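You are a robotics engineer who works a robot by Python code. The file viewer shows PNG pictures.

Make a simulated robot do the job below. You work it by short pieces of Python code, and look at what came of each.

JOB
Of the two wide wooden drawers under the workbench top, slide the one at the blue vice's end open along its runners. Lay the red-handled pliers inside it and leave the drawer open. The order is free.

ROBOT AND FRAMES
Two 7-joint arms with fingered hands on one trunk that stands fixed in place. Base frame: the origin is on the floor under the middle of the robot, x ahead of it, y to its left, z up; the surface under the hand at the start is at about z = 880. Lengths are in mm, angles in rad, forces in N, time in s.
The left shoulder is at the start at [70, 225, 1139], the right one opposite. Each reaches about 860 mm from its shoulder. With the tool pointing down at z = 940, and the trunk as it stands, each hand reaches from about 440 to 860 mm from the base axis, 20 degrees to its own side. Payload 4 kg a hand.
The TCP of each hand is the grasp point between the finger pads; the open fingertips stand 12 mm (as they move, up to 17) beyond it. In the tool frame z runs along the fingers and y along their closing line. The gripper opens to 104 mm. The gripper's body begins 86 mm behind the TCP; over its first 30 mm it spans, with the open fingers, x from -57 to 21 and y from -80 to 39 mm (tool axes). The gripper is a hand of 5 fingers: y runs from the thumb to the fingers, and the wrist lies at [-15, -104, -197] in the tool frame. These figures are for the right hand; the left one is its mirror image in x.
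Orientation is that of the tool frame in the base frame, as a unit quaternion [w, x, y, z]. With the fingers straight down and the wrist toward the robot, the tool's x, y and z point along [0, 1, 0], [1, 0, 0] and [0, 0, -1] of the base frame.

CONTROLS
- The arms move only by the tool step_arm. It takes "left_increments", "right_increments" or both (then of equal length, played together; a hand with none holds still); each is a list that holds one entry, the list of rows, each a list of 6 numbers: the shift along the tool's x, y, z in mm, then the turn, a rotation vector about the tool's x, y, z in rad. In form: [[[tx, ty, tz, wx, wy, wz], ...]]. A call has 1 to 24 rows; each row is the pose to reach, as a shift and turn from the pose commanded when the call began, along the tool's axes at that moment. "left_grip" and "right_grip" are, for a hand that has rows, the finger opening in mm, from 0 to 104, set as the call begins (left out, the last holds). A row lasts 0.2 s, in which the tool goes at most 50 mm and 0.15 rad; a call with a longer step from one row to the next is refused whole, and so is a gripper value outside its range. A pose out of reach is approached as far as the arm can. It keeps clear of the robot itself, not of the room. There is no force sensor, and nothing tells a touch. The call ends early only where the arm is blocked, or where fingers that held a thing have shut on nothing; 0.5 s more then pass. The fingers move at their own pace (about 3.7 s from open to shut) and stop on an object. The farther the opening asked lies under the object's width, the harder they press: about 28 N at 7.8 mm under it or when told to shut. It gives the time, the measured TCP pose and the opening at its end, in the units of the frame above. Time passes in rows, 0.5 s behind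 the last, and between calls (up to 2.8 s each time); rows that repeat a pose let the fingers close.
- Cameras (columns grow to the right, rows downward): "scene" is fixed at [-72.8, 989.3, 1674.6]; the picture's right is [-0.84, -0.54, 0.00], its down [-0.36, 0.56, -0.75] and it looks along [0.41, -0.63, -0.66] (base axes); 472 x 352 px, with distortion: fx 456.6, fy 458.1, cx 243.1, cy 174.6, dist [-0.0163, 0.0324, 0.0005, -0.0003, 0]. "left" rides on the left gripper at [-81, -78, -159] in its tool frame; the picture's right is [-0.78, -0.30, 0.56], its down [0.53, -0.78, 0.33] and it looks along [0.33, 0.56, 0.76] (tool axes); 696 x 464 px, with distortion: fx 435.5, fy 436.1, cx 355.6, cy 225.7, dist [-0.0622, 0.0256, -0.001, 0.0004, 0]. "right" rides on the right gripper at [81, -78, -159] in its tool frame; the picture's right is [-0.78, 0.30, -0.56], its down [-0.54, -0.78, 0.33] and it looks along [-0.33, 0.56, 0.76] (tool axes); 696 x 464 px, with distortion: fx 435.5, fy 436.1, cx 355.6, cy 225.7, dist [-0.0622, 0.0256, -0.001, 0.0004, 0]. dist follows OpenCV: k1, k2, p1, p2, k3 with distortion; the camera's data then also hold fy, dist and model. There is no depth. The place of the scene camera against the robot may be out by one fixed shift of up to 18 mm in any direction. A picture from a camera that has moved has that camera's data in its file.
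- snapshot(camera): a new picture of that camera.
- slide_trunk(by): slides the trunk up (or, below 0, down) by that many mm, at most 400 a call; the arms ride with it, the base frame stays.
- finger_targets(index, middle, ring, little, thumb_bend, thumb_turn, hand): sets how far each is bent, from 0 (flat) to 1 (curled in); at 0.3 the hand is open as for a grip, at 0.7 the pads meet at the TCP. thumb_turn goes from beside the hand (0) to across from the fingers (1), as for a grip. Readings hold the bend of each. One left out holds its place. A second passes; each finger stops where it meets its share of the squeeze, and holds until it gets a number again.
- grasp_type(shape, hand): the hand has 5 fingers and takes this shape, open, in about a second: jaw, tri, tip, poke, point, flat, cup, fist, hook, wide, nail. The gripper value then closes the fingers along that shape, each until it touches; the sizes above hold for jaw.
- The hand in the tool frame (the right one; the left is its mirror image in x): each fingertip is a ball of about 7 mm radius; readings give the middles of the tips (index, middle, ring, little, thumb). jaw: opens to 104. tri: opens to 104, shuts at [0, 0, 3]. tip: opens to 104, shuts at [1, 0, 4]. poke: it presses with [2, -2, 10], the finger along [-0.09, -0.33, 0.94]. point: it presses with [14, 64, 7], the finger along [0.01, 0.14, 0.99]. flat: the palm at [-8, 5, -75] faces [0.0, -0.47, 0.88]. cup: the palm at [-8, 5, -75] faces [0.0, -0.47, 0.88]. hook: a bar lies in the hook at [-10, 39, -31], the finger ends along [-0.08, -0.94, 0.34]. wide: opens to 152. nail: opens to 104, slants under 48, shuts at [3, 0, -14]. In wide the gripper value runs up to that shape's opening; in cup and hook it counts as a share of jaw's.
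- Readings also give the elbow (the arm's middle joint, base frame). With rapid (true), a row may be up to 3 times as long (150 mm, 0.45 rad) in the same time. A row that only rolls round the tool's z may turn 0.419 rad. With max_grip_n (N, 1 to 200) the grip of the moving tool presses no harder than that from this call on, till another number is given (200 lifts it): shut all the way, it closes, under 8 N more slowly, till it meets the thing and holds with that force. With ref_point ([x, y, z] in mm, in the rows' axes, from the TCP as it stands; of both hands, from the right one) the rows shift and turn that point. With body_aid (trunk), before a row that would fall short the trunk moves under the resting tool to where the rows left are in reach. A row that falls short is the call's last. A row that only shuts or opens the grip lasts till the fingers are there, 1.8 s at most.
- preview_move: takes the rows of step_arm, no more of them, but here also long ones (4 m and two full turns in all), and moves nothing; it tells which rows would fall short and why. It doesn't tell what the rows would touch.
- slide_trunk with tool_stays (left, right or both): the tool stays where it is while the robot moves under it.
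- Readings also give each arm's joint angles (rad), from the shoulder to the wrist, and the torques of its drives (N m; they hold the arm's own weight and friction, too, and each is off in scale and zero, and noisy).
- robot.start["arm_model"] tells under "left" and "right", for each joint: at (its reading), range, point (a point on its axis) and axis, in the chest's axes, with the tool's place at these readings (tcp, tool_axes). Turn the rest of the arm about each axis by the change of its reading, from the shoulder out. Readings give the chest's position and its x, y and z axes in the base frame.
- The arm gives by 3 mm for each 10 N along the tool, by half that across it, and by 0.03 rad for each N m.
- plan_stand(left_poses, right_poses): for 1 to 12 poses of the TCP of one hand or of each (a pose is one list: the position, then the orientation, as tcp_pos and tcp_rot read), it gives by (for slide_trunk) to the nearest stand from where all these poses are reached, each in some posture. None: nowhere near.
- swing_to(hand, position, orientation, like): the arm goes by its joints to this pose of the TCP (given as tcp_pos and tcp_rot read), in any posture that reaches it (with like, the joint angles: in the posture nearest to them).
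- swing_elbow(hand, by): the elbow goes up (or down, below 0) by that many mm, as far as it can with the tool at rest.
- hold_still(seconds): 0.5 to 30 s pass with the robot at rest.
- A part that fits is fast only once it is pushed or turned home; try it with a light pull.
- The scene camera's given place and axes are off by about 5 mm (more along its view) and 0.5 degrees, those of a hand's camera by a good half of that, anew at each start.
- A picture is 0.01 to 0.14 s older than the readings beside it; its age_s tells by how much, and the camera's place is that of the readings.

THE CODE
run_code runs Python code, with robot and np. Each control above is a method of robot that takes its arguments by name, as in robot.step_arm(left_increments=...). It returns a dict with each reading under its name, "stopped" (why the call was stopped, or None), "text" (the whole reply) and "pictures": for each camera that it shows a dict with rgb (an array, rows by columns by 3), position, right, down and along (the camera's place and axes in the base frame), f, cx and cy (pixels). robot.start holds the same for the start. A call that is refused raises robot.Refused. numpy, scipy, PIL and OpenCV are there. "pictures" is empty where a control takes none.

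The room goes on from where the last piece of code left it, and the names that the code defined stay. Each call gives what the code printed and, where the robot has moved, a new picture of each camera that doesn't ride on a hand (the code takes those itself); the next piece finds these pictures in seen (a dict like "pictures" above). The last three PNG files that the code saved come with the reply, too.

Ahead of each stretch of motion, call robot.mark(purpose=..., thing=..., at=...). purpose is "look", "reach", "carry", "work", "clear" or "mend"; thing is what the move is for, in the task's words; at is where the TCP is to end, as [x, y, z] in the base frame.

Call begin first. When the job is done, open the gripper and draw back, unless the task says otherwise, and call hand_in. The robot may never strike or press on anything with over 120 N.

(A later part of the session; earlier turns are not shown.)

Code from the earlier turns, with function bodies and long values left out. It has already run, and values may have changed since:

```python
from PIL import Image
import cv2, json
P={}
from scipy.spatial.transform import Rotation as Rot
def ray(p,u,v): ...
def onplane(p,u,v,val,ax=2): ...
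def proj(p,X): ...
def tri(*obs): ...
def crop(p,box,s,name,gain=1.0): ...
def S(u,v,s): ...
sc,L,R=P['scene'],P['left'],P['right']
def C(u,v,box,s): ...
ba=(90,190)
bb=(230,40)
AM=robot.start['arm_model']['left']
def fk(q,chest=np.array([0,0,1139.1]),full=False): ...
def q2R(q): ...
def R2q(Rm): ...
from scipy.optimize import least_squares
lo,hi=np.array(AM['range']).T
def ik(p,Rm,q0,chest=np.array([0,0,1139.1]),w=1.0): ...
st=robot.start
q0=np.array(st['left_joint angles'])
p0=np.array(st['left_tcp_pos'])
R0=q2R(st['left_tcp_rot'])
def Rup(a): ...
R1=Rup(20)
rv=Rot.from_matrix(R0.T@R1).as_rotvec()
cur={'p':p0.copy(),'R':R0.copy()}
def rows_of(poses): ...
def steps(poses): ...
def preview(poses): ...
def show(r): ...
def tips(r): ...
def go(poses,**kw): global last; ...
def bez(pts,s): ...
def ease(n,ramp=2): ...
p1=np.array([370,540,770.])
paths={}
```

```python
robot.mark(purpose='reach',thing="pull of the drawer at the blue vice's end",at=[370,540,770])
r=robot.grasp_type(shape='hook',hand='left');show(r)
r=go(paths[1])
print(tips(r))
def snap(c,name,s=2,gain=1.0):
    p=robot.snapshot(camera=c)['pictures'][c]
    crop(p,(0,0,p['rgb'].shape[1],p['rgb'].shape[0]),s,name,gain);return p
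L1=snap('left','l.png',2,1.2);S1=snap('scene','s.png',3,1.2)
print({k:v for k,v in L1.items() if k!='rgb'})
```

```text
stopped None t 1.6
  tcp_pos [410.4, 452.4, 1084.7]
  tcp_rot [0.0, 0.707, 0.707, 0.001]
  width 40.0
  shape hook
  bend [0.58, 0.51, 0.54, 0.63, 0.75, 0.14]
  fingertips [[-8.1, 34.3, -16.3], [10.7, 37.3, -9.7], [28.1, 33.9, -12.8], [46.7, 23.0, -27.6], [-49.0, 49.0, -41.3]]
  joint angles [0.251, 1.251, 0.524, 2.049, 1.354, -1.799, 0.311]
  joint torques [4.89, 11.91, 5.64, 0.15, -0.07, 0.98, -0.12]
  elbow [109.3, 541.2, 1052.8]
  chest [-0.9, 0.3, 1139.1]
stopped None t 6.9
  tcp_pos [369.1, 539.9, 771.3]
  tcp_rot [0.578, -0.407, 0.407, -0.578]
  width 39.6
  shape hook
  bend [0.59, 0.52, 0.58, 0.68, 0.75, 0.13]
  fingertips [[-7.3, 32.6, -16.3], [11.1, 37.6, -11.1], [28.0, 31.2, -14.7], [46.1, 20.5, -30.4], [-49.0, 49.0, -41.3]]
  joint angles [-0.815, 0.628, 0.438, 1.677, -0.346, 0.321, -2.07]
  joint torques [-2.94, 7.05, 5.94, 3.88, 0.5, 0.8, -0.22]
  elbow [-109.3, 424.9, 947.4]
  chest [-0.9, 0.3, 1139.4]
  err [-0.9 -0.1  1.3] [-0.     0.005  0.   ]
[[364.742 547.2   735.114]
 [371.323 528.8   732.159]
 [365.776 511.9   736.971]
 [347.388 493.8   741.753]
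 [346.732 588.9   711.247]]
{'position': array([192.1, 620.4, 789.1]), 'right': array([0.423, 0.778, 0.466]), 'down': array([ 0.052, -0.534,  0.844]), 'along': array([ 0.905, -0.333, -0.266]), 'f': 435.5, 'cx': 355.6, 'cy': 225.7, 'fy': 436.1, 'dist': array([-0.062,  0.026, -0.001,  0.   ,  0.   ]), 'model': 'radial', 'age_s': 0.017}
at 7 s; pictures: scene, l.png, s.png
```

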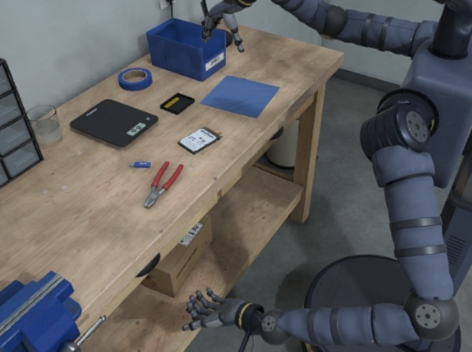

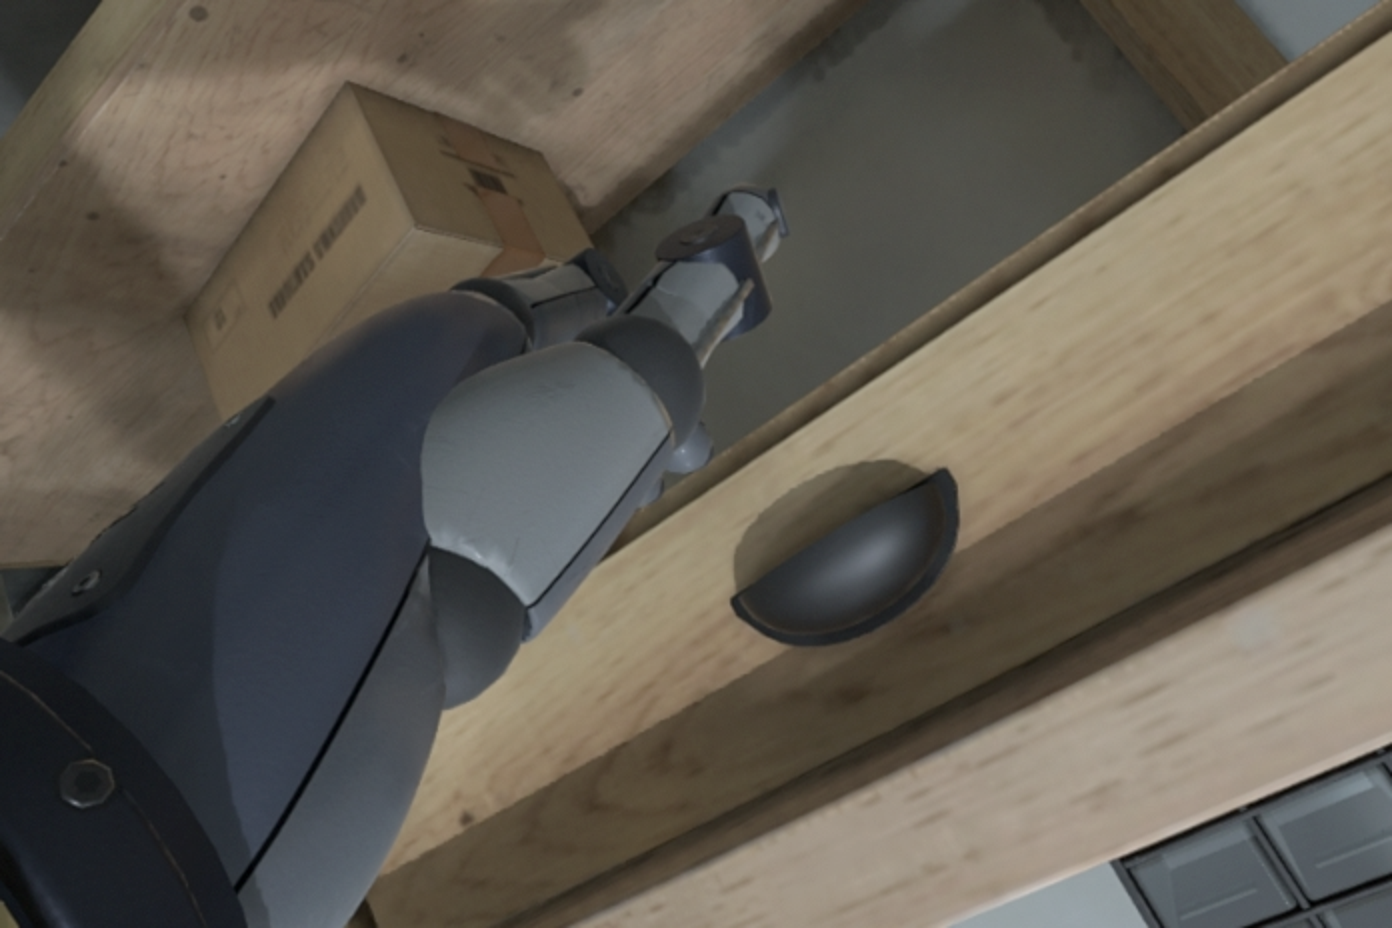

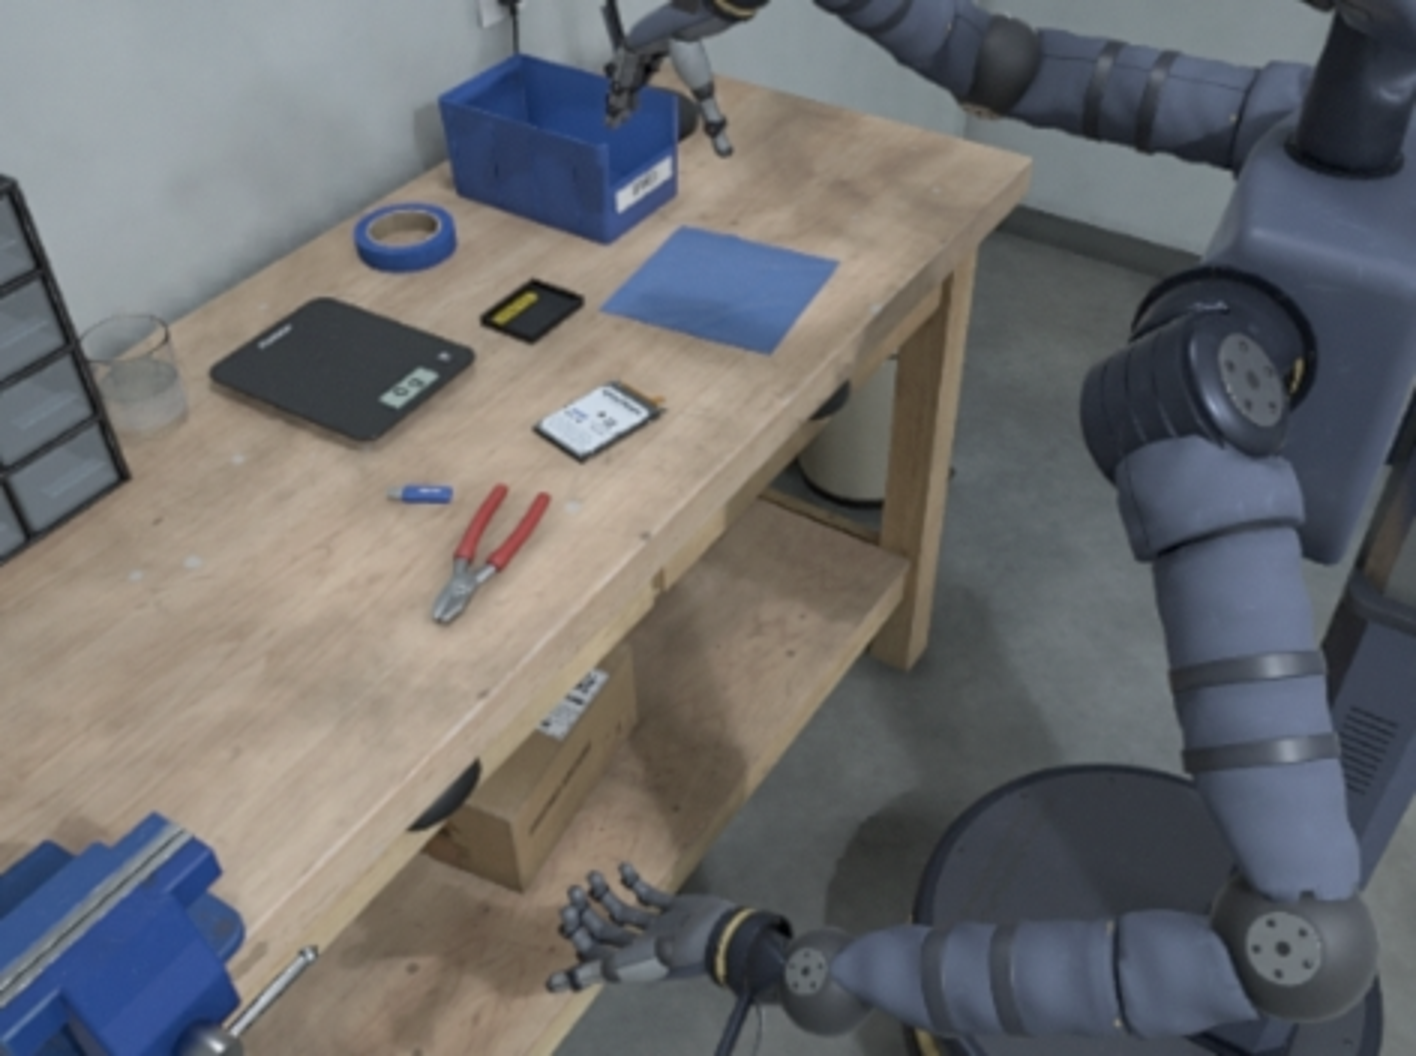

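```python
def rect(p,ax,val,r1,r2,s,name,gain=1.0,grid=10):
    # image of plane ax=val; r1 horizontal range (left->right), r2 vertical range (top->bottom)
    a=np.linspace(r1[0],r1[1],int(abs(r1[1]-r1[0])*s)+1);b=np.linspace(r2[0],r2[1],int(abs(r2[1]-r2[0])*s)+1)
    A,B=np.meshgrid(a,b);V=np.full_like(A,val)
    X=np.stack([V,A,B],-1) if ax==0 else np.stack([B,A,V],-1)
    uv=proj(p,X.reshape(-1,3)).reshape(*A.shape,2).astype(np.float32)
    im=cv2.remap(np.clip(255*(p['rgb']/255.)**(1/gain),0,255).astype(np.uint8),uv[...,0],uv[...,1],cv2.INTER_CUBIC)
    ov=im.copy()
    for v in range(int(np.ceil(min(r1)/grid))*grid,int(max(r1))+1,grid):
        x=int(abs(v-r1[0])*s);cv2.line(ov,(x,0),(x,im.shape[0]),(0,255,255),1)
    for v in range(int(np.ceil(min(r2)/grid))*grid,int(max(r2))+1,grid):
        y=int(abs(v-r2[0])*s);cv2.line(ov,(0,y),(im.shape[1],y),(0,255,255),1)
    im=cv2.addWeighted(im,.75,ov,.25,0)
    for v in range(int(np.ceil(min(r1)/grid))*grid,int(max(r1))+1,grid):
        cv2.putText(im,str(v),(int(abs(v-r1[0])*s)+2,12),0,.4,(255,0,0),1)
    for v in range(int(np.ceil(min(r2)/grid))*grid,int(max(r2))+1,grid):
        cv2.putText(im,str(v),(2,int(abs(v-r2[0])*s)-2),0,.4,(255,0,0),1)
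    Image.fromarray(im).save(name)
print('ends',tri((S1,*C(367,693,ba,8)),(L1,*S(944,467,2))))
print('box top corner',tri((S1,*C(648,665,ba,8)),(L1,*S(415,228,2))))
print('box bot corner',tri((S1,*C(676,860,ba,8)),(L1,*S(349,82,2))))
print('shelf spot',tri((S1,*C(380,1062,ba,8)),(L1,*S(198,13,2))))
print('cab corner L0/L1?')
for x in (500,505,510,515):
    print(x,[onplane(L1,*S(*a,2),x,0) for a in [(944,467),(731,600),(880,628),(1000,285),(1000,265),(1000,690),(1000,665),(365,900)]])
print('bench front',[onplane(L1,*S(*a,2),467,0) for a in [(1000,722),(1390,515),(600,920),(1110,860),(1390,740)]])
print((proj(S1,tips(last))+.5)*3,(proj(L1,tips(last))+.5)*2)
rect(L1,0,505,(620,460),(860,720),8,'a.png',1.5)
crop(S1,(120,235,260,345),9,'b.png',1.4)
```

```text
ends (array([509.95 , 573.312, 751.787]), [5.8, 5.8])
box top corner (array([644.78 , 334.744, 397.851]), [4.8, 4.8])
box bot corner (array([644.236, 337.784, 257.283]), [4.5, 4.5])
shelf spot (array([340.531, 610.922, 717.128]), [100.1, 100.1])
cab corner L0/L1?
500 [array([500.   , 580.002, 750.908]), array([500.   , 484.911, 751.803]), array([500.   , 530.893, 787.851]), array([500.   , 629.22 , 707.898]), array([500.   , 632.951, 702.   ]), array([500.   , 556.589, 824.862]), array([500.   , 560.958, 817.706]), array([500.   , 243.071, 784.611])]
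505 [array([505.   , 579.346, 750.288]), array([505.   , 482.711, 751.197]), array([505.  , 529.44, 787.83]), array([505.   , 629.363, 706.579]), array([505.   , 633.155, 700.586]), array([505.   , 555.553, 825.443]), array([505.   , 559.993, 818.171]), array([505.   , 236.943, 784.538])]
510 [array([510.   , 578.69 , 749.668]), array([510.   , 480.511, 750.591]), array([510.   , 527.986, 787.81 ]), array([510.   , 629.506, 705.26 ]), array([510.   , 633.359, 699.171]), array([510.   , 554.516, 826.024]), array([510.   , 559.028, 818.636]), array([510.   , 230.816, 784.465])]
515 [array([515.   , 578.034, 749.048]), array([515.   , 478.31 , 749.986]), array([515.   , 526.533, 787.79 ]), array([515.   , 629.65 , 703.942]), array([515.   , 633.563, 697.757]), array([515.   , 553.48 , 826.605]), array([515.   , 558.062, 819.1  ]), array([515.   , 224.688, 784.393])]
bench front [array([467.   , 558.446, 829.208]), array([467.   , 675.66 , 826.777]), array([467.   , 393.004, 831.392]), array([467.   , 565.652, 876.123]), array([467.   , 644.464, 875.704])]
[[566.818 908.689]
 [574.753 889.986]
 [592.665 874.493]
 [624.174 865.414]
 [554.564 976.621]] [[671.551 463.281]
 [620.066 494.735]
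 [564.399 548.494]
 [469.203 610.363]
 [735.593 244.477]]
at 7 s; pictures: a.png, b.png
```

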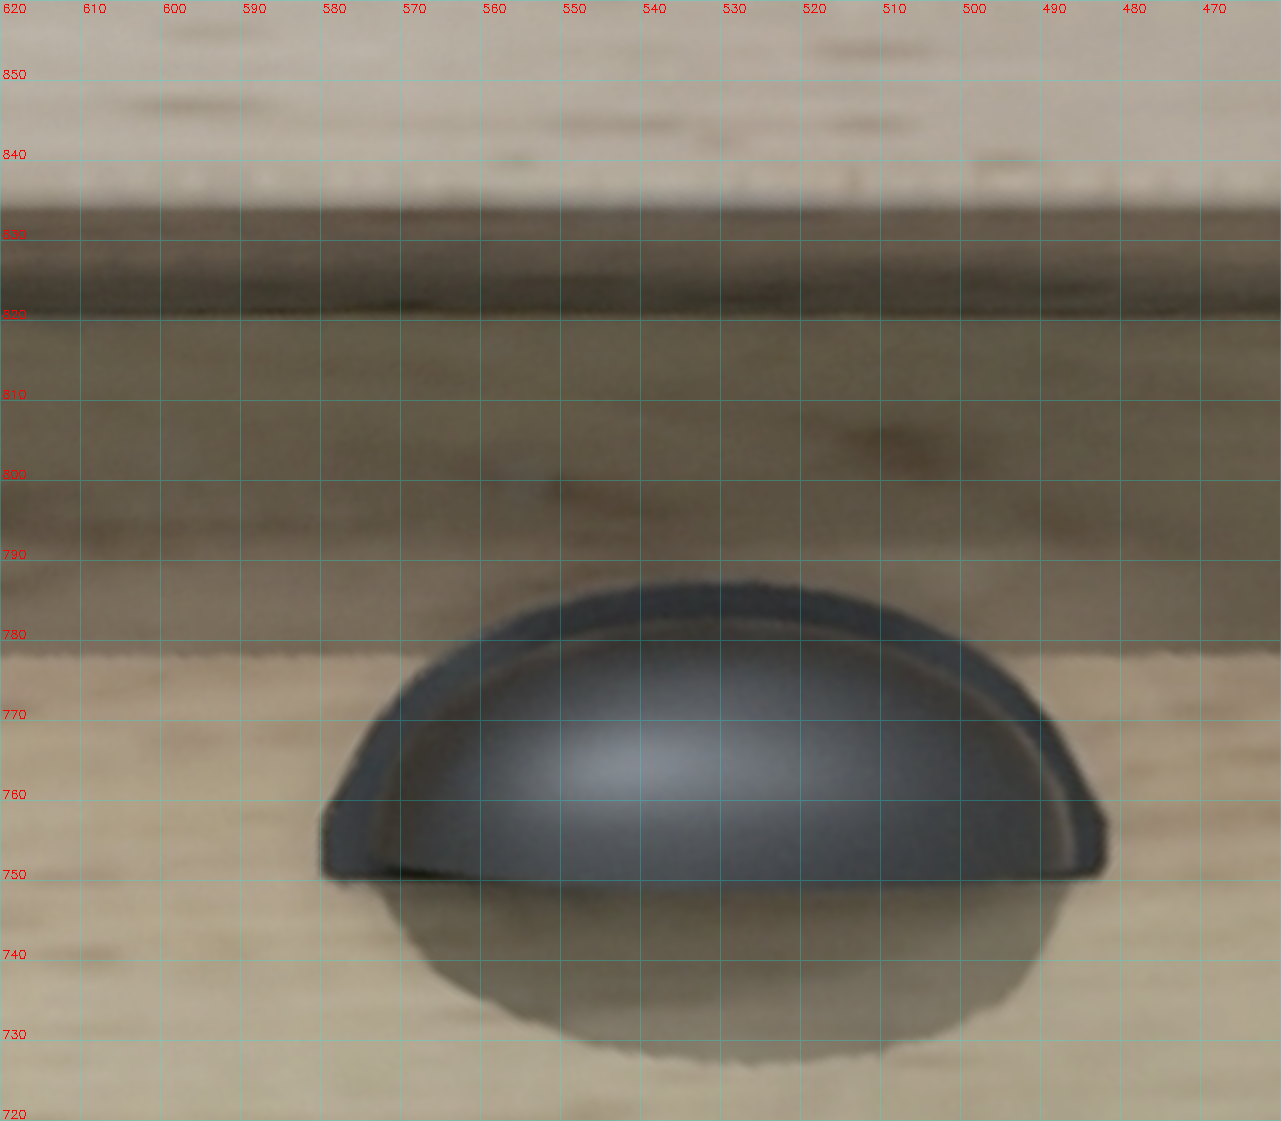

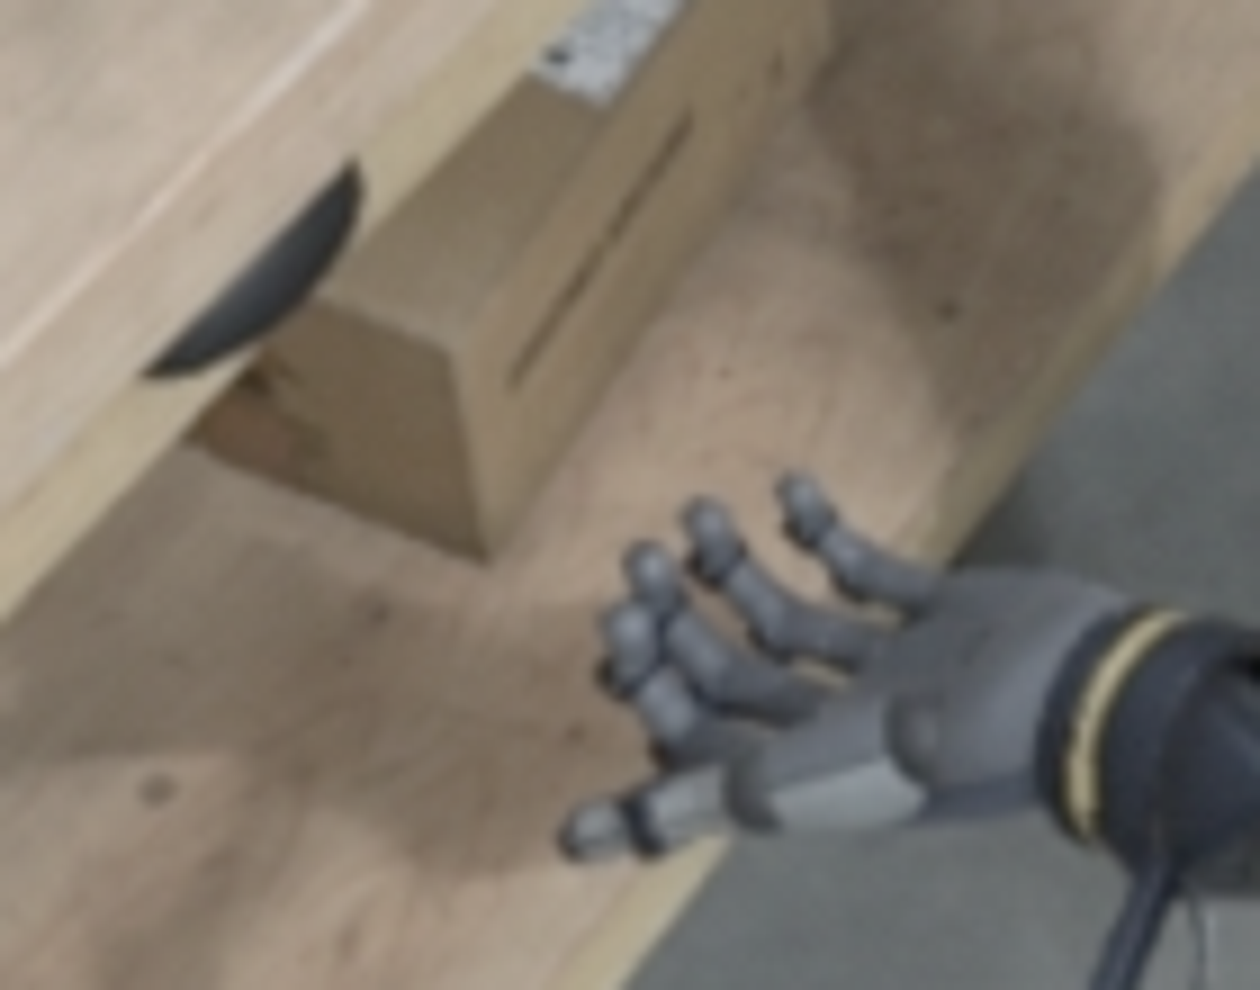

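```python
r=robot.snapshot(camera='left');print(r['text'])
def avg(c,n=8):
    ps=[robot.snapshot(camera=c)['pictures'][c] for _ in range(n)]
    p=dict(ps[0]);p['rgb']=np.mean([q['rgb'] for q in ps],0);return p
S1=avg('scene');L1=avg('left')
r1=last
crop(S1,(125,243,175,288),24,'a.png',1.4)
crop(L,(280,140,400,260),8,'b.png',1.8)
crop(L,(350,370,470,464),8,'c.png',1.8)
```

```text
taken
at 7 s; pictures: a.png, b.png, c.png
```

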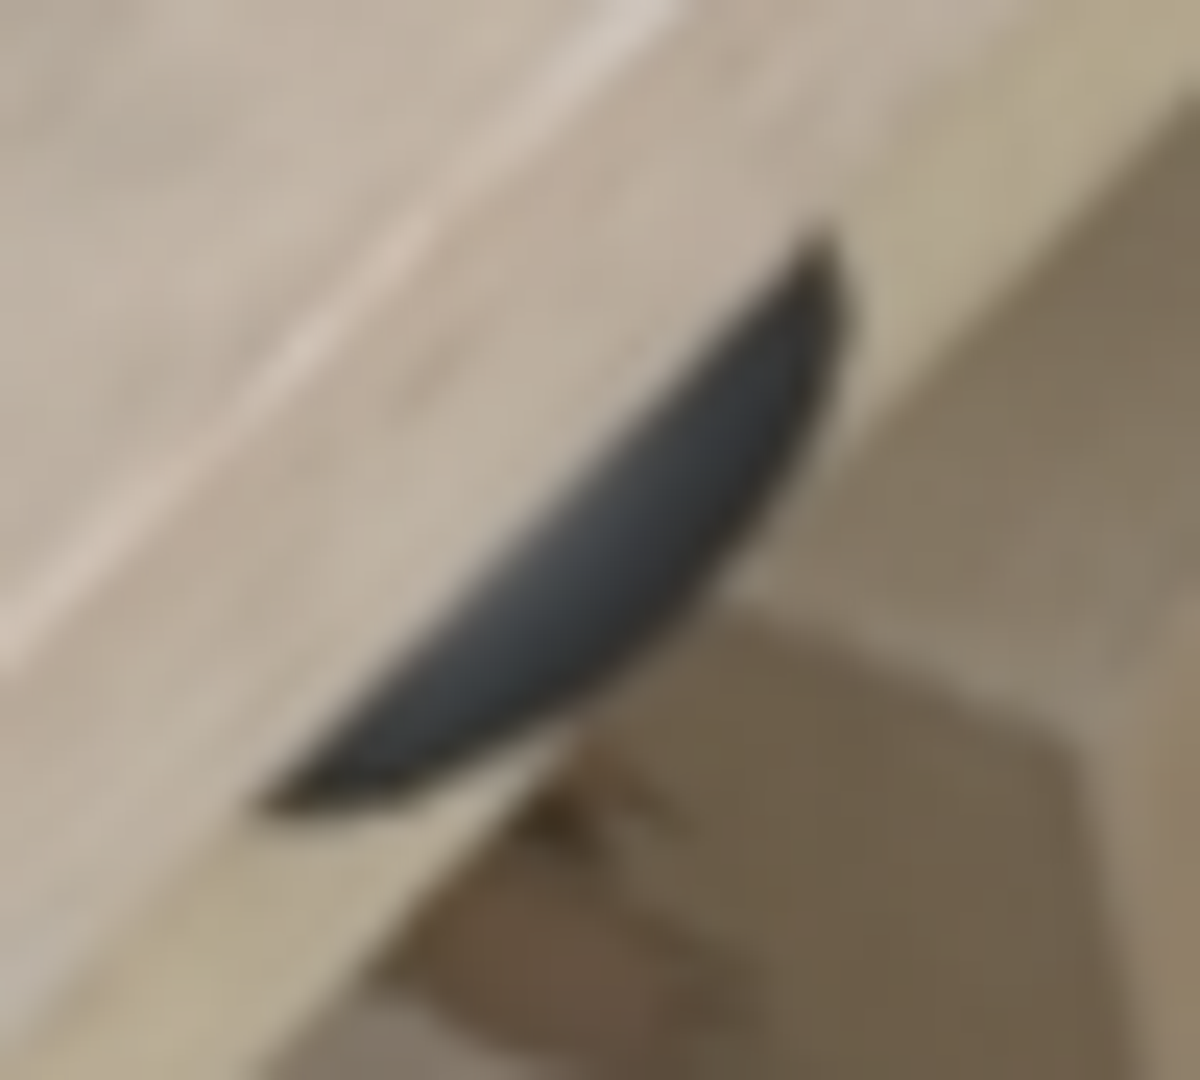

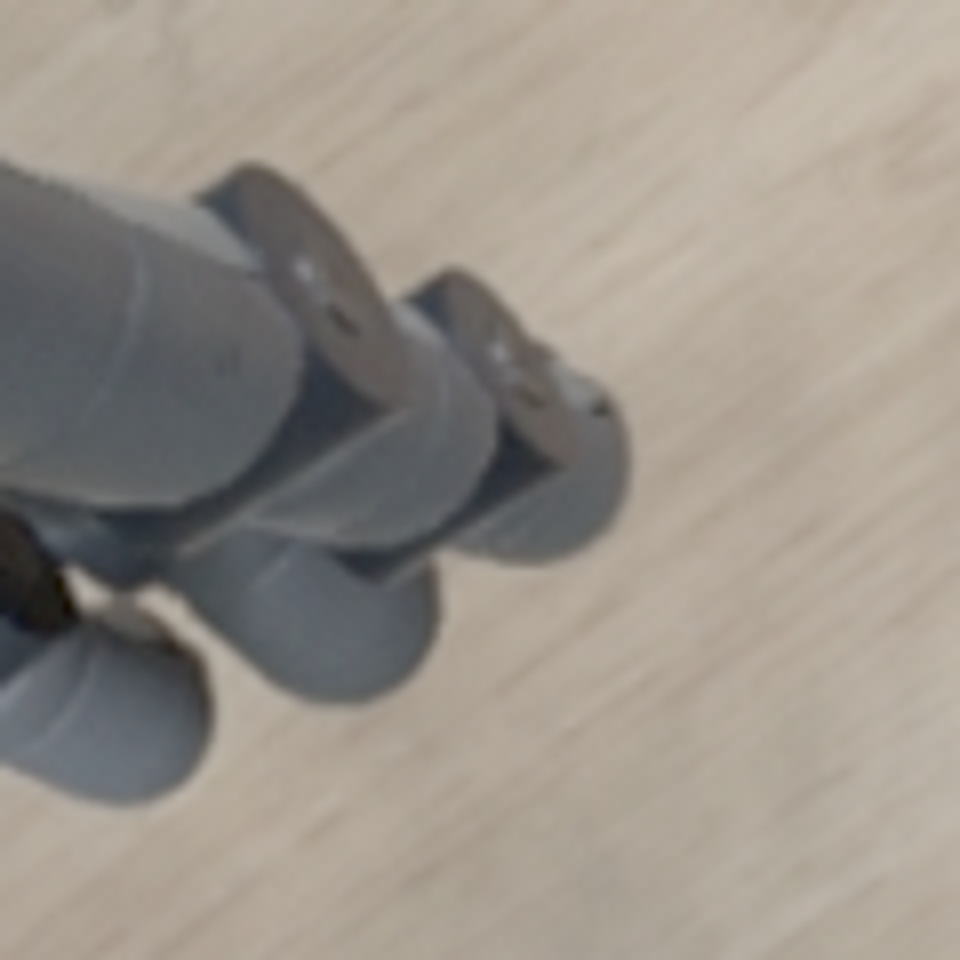

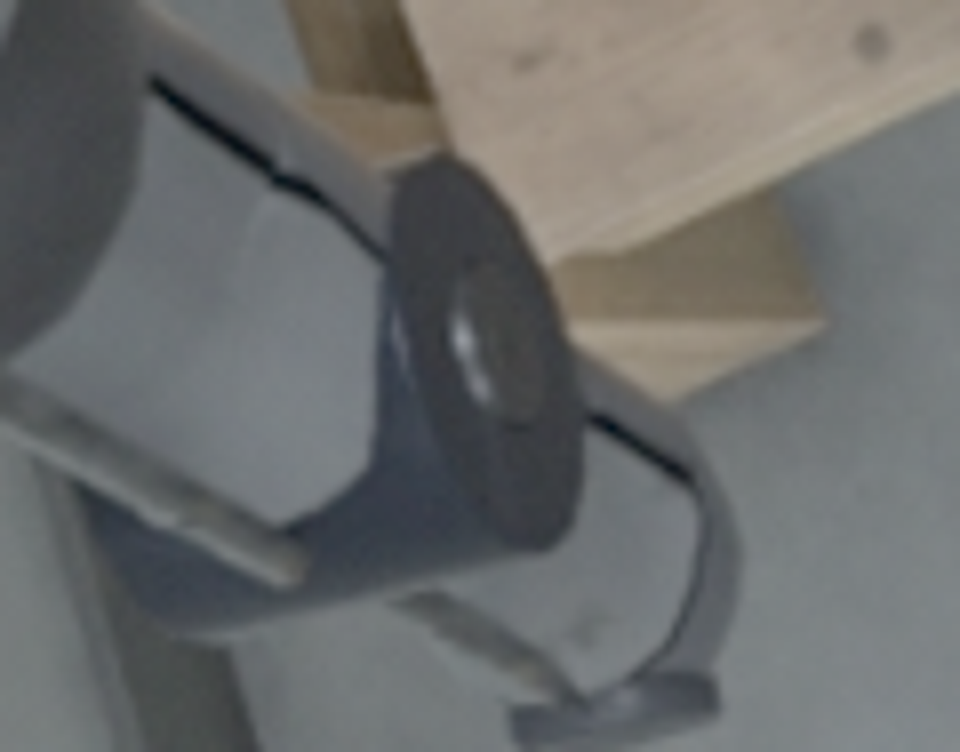

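```python
def adj(p,x):
    q=dict(p);M=np.array([p['right'],p['down'],p['along']]).T
    q['position']=p['position']+M@x[:3];M2=M@Rot.from_rotvec(x[3:6]).as_matrix()
    q['right'],q['down'],q['along']=M2.T;return q
T0=tips(st);T1=tips(r1)
TR=np.array(st['right_tcp_pos'])+np.array(st['right_fingertips'])@q2R(st['right_tcp_rot']).T
views={'S':(S1,0),'L0':(L,1),'L1':(L1,1),'R':(R,2)}
known=[('L0',T0[0],C(528,462,(280,140),8),1.5),('L0',T0[1],C(340,603,(280,140),8),1.5),('L0',T0[2],C(118,708,(280,140),8),1.5),('L0',T0[4],C(600,555,(350,370),8),4),
('L1',T1[0],S(686,447,2),3),
('R',TR[0],S(737,411,2),2),('R',TR[1],S(787,449,2),2),('R',TR[2],S(843,476,2),2),
('S',T0[4],S(631,518,3),.8),('S',TR[4],S(724,148,3),.8),('S',TR[0],S(615,120,3),1)]
for i,a in enumerate([(632,628),(652,565),(708,518),(798,493),(590,835)]): known.append(('S',T1[i],C(*a,(120,235),9),.7))
pts={
'spot':[('S',S(574,506,3)),('L0',S(1195,230,2))],
'spot2':[('S',S(193,562,3)),('L0',S(654,220,2))],
'spot2b':[('S',S(136,576,3)),('L0',S(603,229,2))],
'spot3':[('S',S(238,458,3)),('L0',S(758,42,2))],
'knot':[('S',S(645,535,3)),('L0',S(1320,352,2))],
'knot2':[('S',S(484,692,3)),('L0',S(861,616,2))],
'knot3':[('S',S(157,520,3)),('L0',S(649,143,2))],
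'cloth':[('S',S(684,226,3)),('R',S(521,526,2))],
'T':[('S',S(444,356,3)),('R',S(273,212,2))],
'tray':[('S',S(535,279,3)),('R',S(455,290,2))],
'hd':[('S',S(583,461,3)),('L0',S(1265,112,2))],
'boxt':[('S',C(648,665,ba,8)),('L1',S(415,228,2))],
'boxb':[('S',C(676,860,ba,8)),('L1',S(349,82,2))],
'sh1':[('S',C(891,975,ba,8)),('L1',S(198,13,2))],
'sh2':[('S',C(1081,635,ba,8)),('L1',S(93,216,2))],
}
flat=['spot','spot2','spot2b','spot3','knot','knot2','knot3','cloth']
def BA(pts,verbose=True):
    names=list(pts);X0=[tri(*[(views[v][0],*uv) for v,uv in pts[n]])[0] for n in names]
    def f(x):
        V={k:adj(p,x[6*i:6*i+6]) for k,(p,i) in views.items()};res=[]
        res+=list(x[0:3]/10)+list(x[3:6]/.008)+list(x[6:9]/2.5)+list(x[9:12]/.005)+list(x[12:15]/2.5)+list(x[15:18]/.005)
        for v,X,uv,s in known: res+=list((proj(V[v],X)[0]-uv)/s)
        for j,n in enumerate(names):
            X=x[19+3*j:22+3*j]
            for v,uv in pts[n]: res+=list((proj(V[v],X)[0]-uv)/.7)
            if n in flat: res.append((X[2]-x[18])/.5)
        return np.array(res)
    s=least_squares(f,np.r_[np.zeros(18),875,np.ravel(X0)],loss='soft_l1',x_scale='jac');x=s.x
    V={k:adj(p,x[6*i:6*i+6]) for k,(p,i) in views.items()}
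    print(x[:6],x[6:12],x[12:18],'ztop',x[18])
    if verbose:
        for v,X,uv,sg in known: print(v,proj(V[v],X)[0]-uv)
    for j,n in enumerate(names): print(n,x[19+3*j:22+3*j],[proj(V[v],x[19+3*j:22+3*j])[0]-uv for v,uv in pts[n]])
    return x,V
for n in ('sh1','sh2'): print(n,tri(*[(views[v][0],*uv) for v,uv in pts[n]]))
del pts['sh1'],pts['sh2']
xc,V=BA(pts)
for x in (505,510,515): print(x,[onplane(V['L1'],*S(*a,2),x,0) for a in [(944,467),(731,600),(1000,285),(1000,265)]])
for z in (750,754):
    print(z,np.array([onplane(V['S'],*C(*a,(125,243),24),z) for a in [(825,220),(850,320),(825,450),(720,600),(580,720),(420,805),(250,815)]]))
print('bottom edge',[onplane(V['S'],*C(400,750,ba,8),z) for z in (700,705,710)])
print('top edge',[onplane(V['S'],*C(*a,ba,8),xc[18]) for a in [(920,5),(570,345),(380,535),(20,900)]])
print([onplane(V['L0'],*S(*a,2),xc[18]) for a in [(1390,328),(1040,522),(790,668)]])
print('bench front',[onplane(V['L1'],*S(*a,2),467,0) for a in [(1000,722),(1390,515),(600,920),(1110,860),(1390,740)]])
```

```text
sh1 (array([531.939, 327.239, 249.47 ]), [3.3, 3.3])
sh2 (array([574.641, 119.359, 232.259]), [3.3, 3.3])
[ 3.784 -5.19   7.689 -0.003 -0.006  0.003] [-3.641  0.814  0.023 -0.006 -0.002 -0.   ] [ 1.613 -1.974  0.612 -0.001  0.003 -0.002] ztop 879.6677150701133
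L0 [-0.549 -0.373]
L0 [ 0.608 -0.333]
L0 [-0.343 -0.262]
L0 [-2.98  -0.244]
L1 [1.538 3.357]
R [0.75  0.403]
R [-0.411 -1.745]
R [-0.36  -1.291]
S [-0.165 -0.135]
S [0.414 0.1  ]
S [0.357 0.131]
S [-0.237 -0.235]
S [0.21  0.452]
S [-0.017  0.465]
S [0.533 0.188]
S [ 0.359 -0.43 ]
spot [548.052 286.58  879.688] [array([-0.239,  0.13 ]), array([0.073, 0.   ])]
spot2 [778.66  516.277 879.629] [array([-0.022, -0.516]), array([-0.029,  0.154])]
spot2b [805.87  553.837 879.627] [array([-0.028, -0.549]), array([-0.031,  0.171])]
spot3 [852.807 399.129 879.654] [array([ 0.07, -0.06]), array([-0.048,  0.005])]
knot [472.507 283.536 879.678] [array([-0.111,  0.08 ]), array([ 0.031, -0.004])]
knot2 [472.563 495.739 879.659] [array([-0.006, -0.058]), array([-0.007,  0.016])]
knot3 [846.439 497.824 879.652] [array([ 0.074, -0.028]), array([-0.061, -0.009])]
cloth [716.909  19.474 879.756] [array([-27.373,  28.153]), array([0.154, 0.222])]
T [776.57  194.538 900.914] [array([0.442, 0.267]), array([ 0.047, -0.137])]
tray [761.903 109.393 952.026] [array([-9.485, -0.582]), array([-0.077,  0.247])]
hd [574.519 236.893 885.646] [array([0.065, 0.042]), array([-0.017, -0.017])]
boxt [655.722 325.856 388.653] [array([-0.037,  0.028]), array([-0.014,  0.014])]
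boxb [661.838 324.226 236.524] [array([ 0.113, -0.115]), array([ 0.047, -0.054])]
505 [array([505.   , 574.328, 750.37 ]), array([505.   , 477.026, 751.509]), array([505.   , 624.452, 706.407]), array([505.   , 628.239, 700.392])]
510 [array([510.   , 573.647, 749.771]), array([510.   , 474.797, 750.928]), array([510.   , 624.569, 705.108]), array([510.   , 628.416, 698.997])]
515 [array([515.   , 572.966, 749.171]), array([515.   , 472.569, 750.346]), array([515.   , 624.685, 703.809]), array([515.   , 628.592, 697.603])]
750 [[518.322 475.224 750.   ]
 [507.284 484.025 750.   ]
 [498.295 498.501 750.   ]
 [494.809 519.076 750.   ]
 [496.921 538.275 750.   ]
 [503.614 554.999 750.   ]
 [517.363 565.268 750.   ]]
754 [[515.769 477.409 754.   ]
 [504.779 486.172 754.   ]
 [495.829 500.585 754.   ]
 [492.358 521.07  754.   ]
 [494.461 540.187 754.   ]
 [501.125 556.837 754.   ]
 [514.815 567.063 754.   ]]
bottom edge [array([524.914, 551.985, 700.   ]), array([521.853, 554.182, 705.   ]), array([518.792, 556.378, 710.   ])]
top edge [array([467.318, 334.072, 879.668]), array([468.078, 501.568, 879.668]), array([467.167, 581.823, 879.668]), array([464.587, 715.49 , 879.668])]
[array([466.93 , 260.834, 879.668]), array([469.487, 406.113, 879.668]), array([467.41 , 538.225, 879.668])]
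bench front [array([467.   , 553.596, 829.678]), array([467.   , 671.51 , 826.817]), array([467.   , 386.367, 832.478]), array([467.   , 560.959, 876.945]), array([467.   , 640.328, 876.18 ])]
at 7 s; pictures: none, as the robot has not moved
```

```python
pts['cloth']=[('S',S(601,311,3)),('R',S(521,526,2))];pts['tray']=[('S',S(481,319,3)),('R',S(455,290,2))]
pts['sh1']=[('S',C(891,975,ba,8)),('L1',S(198,13,2))];pts['sh2']=[('S',C(1081,635,ba,8)),('L1',S(93,216,2))]
xc,V=BA(pts,False)
for x in (515,520): print(x,[onplane(V['L1'],*S(*a,2),x,0) for a in [(944,467),(731,600),(1000,285),(1000,265)]])
print(np.array([onplane(V['S'],*C(*a,(125,243),24),750) for a in [(825,220),(850,320),(825,450),(720,600),(580,720),(420,805),(250,815)]]))
def line(p,Rm,n,ramp=1):
    w=Rot.from_matrix(cur['R'].T@Rm).as_rotvec()
    return [(cur['p']+s*(np.array(p,float)-cur['p']),cur['R']@Rot.from_rotvec(w*s).as_matrix()) for s in ease(n,ramp)]
tg=[480,533,766]
robot.mark(purpose='reach',thing="pull of the drawer at the blue vice's end",at=tg)
r2=go(line(tg,R1,5));print(tips(r2))
L2=avg('left',4);S2=avg('scene',4)
crop(L2,(0,0,696,464),2,'l.png',1.3)
rect(adj(L2,xc[6:12]),0,520,(600,440),(830,690),7,'a.png',1.5)
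rect(adj(L1,xc[6:12]),0,520,(600,440),(830,690),7,'b.png',1.5)
```

```text
[ 1.002 -5.24   6.44  -0.003 -0.003  0.002] [-4.142  0.713  0.061 -0.007  0.    -0.   ] [ 1.863 -1.975  0.317 -0.001  0.001 -0.002] ztop 878.6809331399668
spot [548.295 285.879 878.71 ] [array([-0.306,  0.216]), array([ 0.093, -0.011])]
spot2 [778.861 515.806 878.647] [array([-0.015, -0.422]), array([-0.028,  0.132])]
spot2b [806.031 553.355 878.64 ] [array([ 0.001, -0.457]), array([-0.05 ,  0.143])]
spot3 [853.031 398.47  878.679] [array([0.015, 0.01 ]), array([-0.009, -0.007])]
knot [472.583 282.851 878.7  ] [array([-0.138,  0.186]), array([ 0.042, -0.021])]
knot2 [472.669 495.609 878.695] [array([0.026, 0.104]), array([ 0.006, -0.031])]
knot3 [846.59  497.251 878.672] [array([0.075, 0.052]), array([-0.055, -0.039])]
cloth [717.44   20.063 878.703] [array([-0.278,  0.163]), array([0.037, 0.081])]
T [775.876 195.071 902.002] [array([0.164, 0.109]), array([ 0.02 , -0.058])]
tray [806.769 109.581 888.697] [array([-0.643, -0.34 ]), array([-0.06 ,  0.188])]
hd [574.371 236.304 885.375] [array([0.031, 0.02 ]), array([-0.008, -0.008])]
boxt [652.225 328.903 392.86 ] [array([-0.406,  0.297]), array([-0.141,  0.137])]
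boxb [655.461 329.188 245.778] [array([-0.172,  0.18 ]), array([-0.07 ,  0.082])]
sh1 [541.841 317.19  236.497] [array([ 0.297, -0.215]), array([ 0.096, -0.091])]
sh2 [570.202 124.618 244.264] [array([ 0.559, -0.047]), array([ 0.15 , -0.057])]
515 [array([515.   , 573.211, 749.341]), array([515.   , 472.882, 750.53 ]), array([515.   , 624.941, 703.971]), array([515.   , 628.849, 697.765])]
520 [array([520.   , 572.54 , 748.749]), array([520.   , 470.666, 749.956]), array([520.   , 625.066, 702.681]), array([520.   , 629.035, 696.379])]
[[517.834 475.176 750.   ]
 [506.815 483.996 750.   ]
 [497.849 498.495 750.   ]
 [494.391 519.093 750.   ]
 [496.525 538.307 750.   ]
 [503.234 555.038 750.   ]
 [516.985 565.301 750.   ]]
stopped None t 8.4
  tcp_pos [478.8, 534.7, 766.9]
  tcp_rot [0.58, -0.408, 0.404, -0.578]
  width 39.6
  shape hook
  bend [0.59, 0.52, 0.58, 0.68, 0.75, 0.13]
  fingertips [[-7.3, 32.6, -16.3], [11.1, 37.6, -11.1], [28.0, 31.2, -14.7], [46.1, 20.5, -30.4], [-49.0, 49.0, -41.3]]
  joint angles [-0.473, 0.766, 0.187, 1.536, -0.374, 0.171, -1.988]
  joint torques [0.81, 10.95, 5.86, 4.5, 0.4, 0.53, -0.06]
  elbow [-20.1, 456.3, 918.8]
  chest [-1.0, 0.2, 1139.4]
  err [-1.2  1.7  0.9] [-0.003  0.001  0.006]
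[[474.544 541.868 730.675]
 [481.239 523.496 727.801]
 [475.768 506.58  732.643]
 [457.462 488.392 737.407]
 [456.397 583.395 706.612]]
at 8 s; pictures: scene, l.png, a.png, b.png
```

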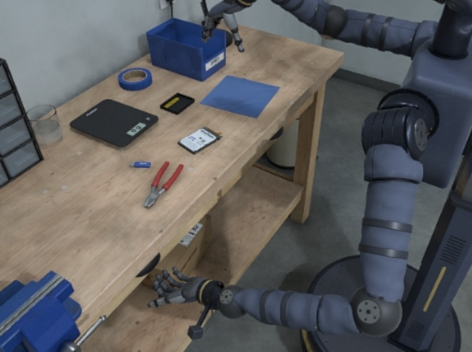

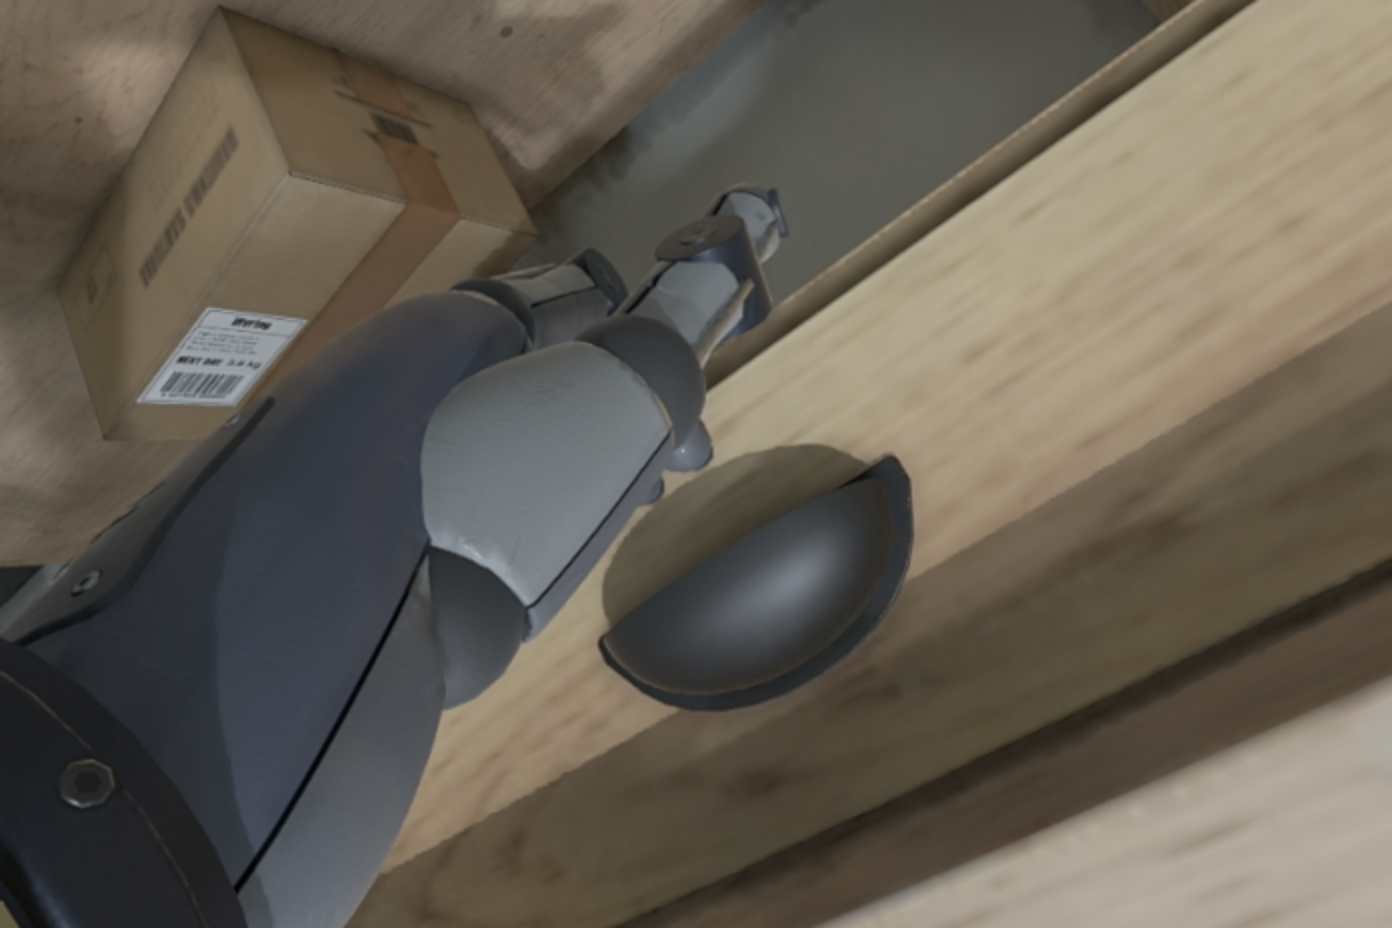

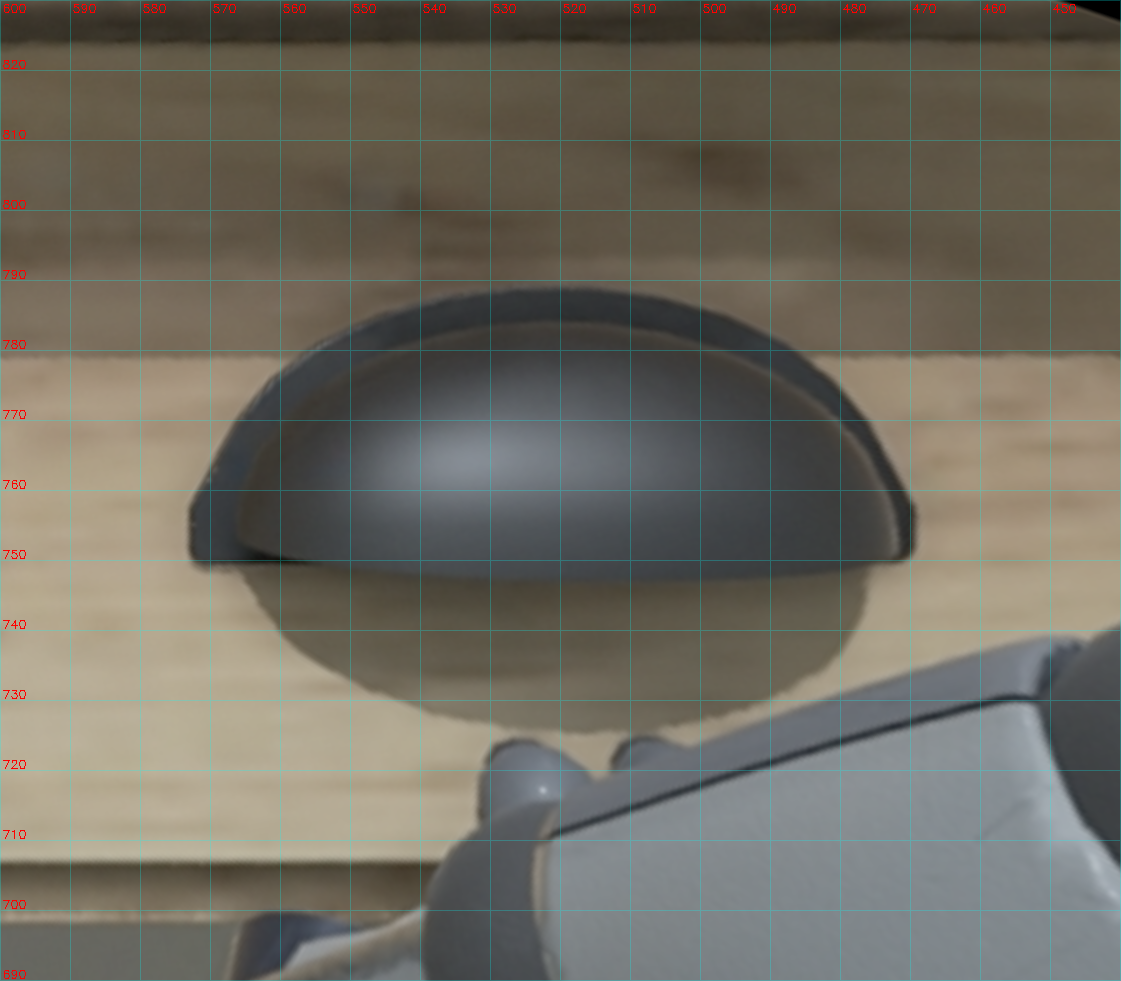

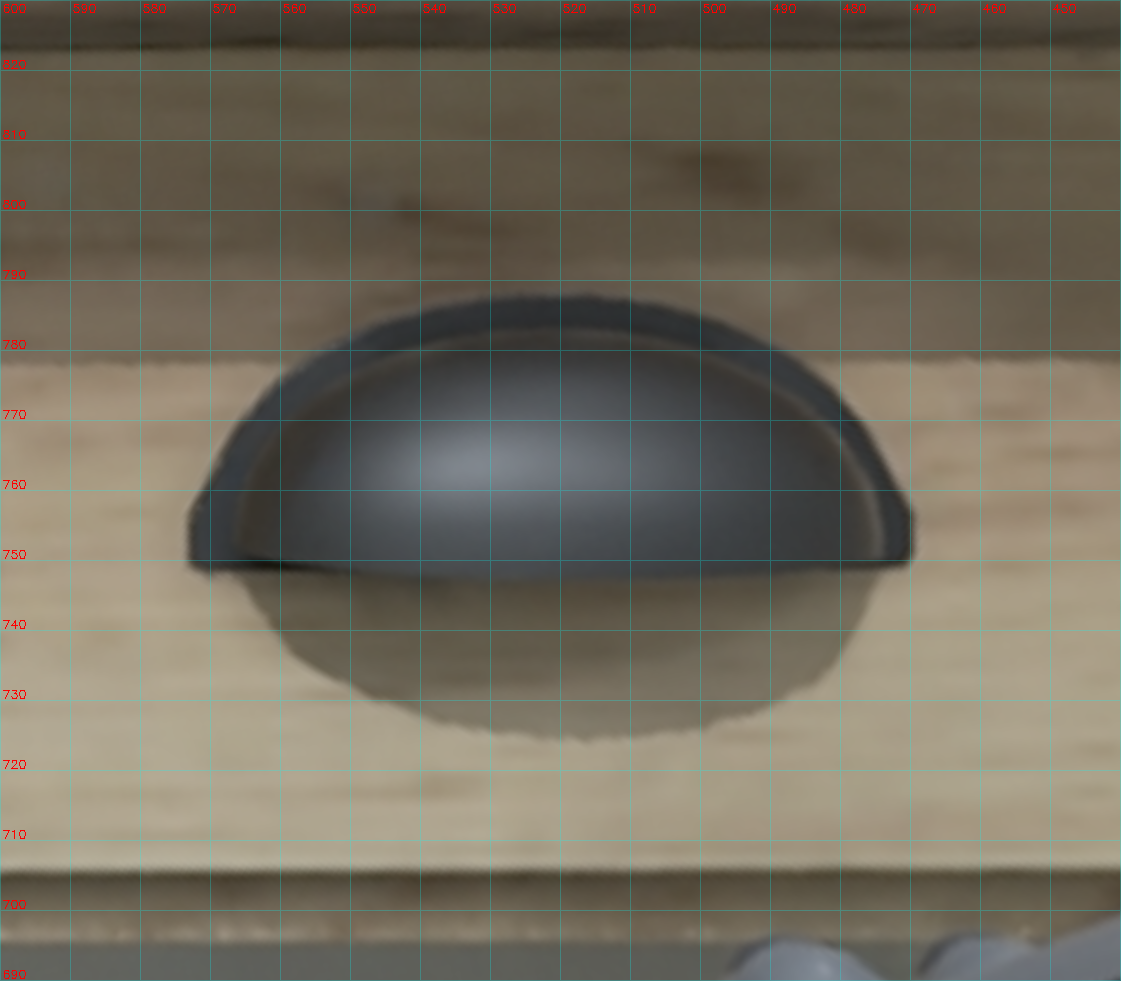

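```python
robot.mark(purpose='reach',thing="pull of the drawer at the blue vice's end",at=[510,531.5,789])
r3=go([(np.array(p,float),R1) for p in [(492,532.5,766),(503,532,767),(509,531.5,770),(510,531.5,775),(510,531.5,780),(510,531.5,785),(510,531.5,789)]])
print(tips(r3))
L3=avg('left',4);S3=avg('scene',4)
crop(L3,(240,140,480,360),5,'l.png',1.5)
crop(S3,(115,225,235,325),9,'s.png',1.5)
rect(adj(L3,xc[6:12]),0,519,(600,440),(830,690),7,'a.png',1.5)
```

```text
stopped None t 10.2
  tcp_pos [509.1, 532.5, 789.7]
  tcp_rot [0.579, -0.409, 0.405, -0.577]
  width 39.8
  shape hook
  bend [0.59, 0.52, 0.58, 0.68, 0.75, 0.13]
  fingertips [[-7.3, 32.6, -16.3], [11.1, 37.6, -11.1], [28.0, 31.2, -14.7], [46.8, 21.3, -30.5], [-49.0, 49.0, -41.3]]
  joint angles [-0.412, 0.852, 0.115, 1.559, -0.358, 0.091, -1.925]
  joint torques [3.6, 12.0, 6.86, 5.09, 0.29, 0.88, -0.09]
  elbow [3.2, 474.8, 935.7]
  chest [-1.1, 0.4, 1139.4]
  err [-0.9  1.   0.7] [-0.003  0.005  0.006]
[[504.701 539.667 753.492]
 [511.385 521.295 750.592]
 [505.932 504.379 755.455]
 [487.825 485.49  759.507]
 [486.46  581.194 729.501]]
at 10 s; pictures: scene, l.png, s.png, a.png
```

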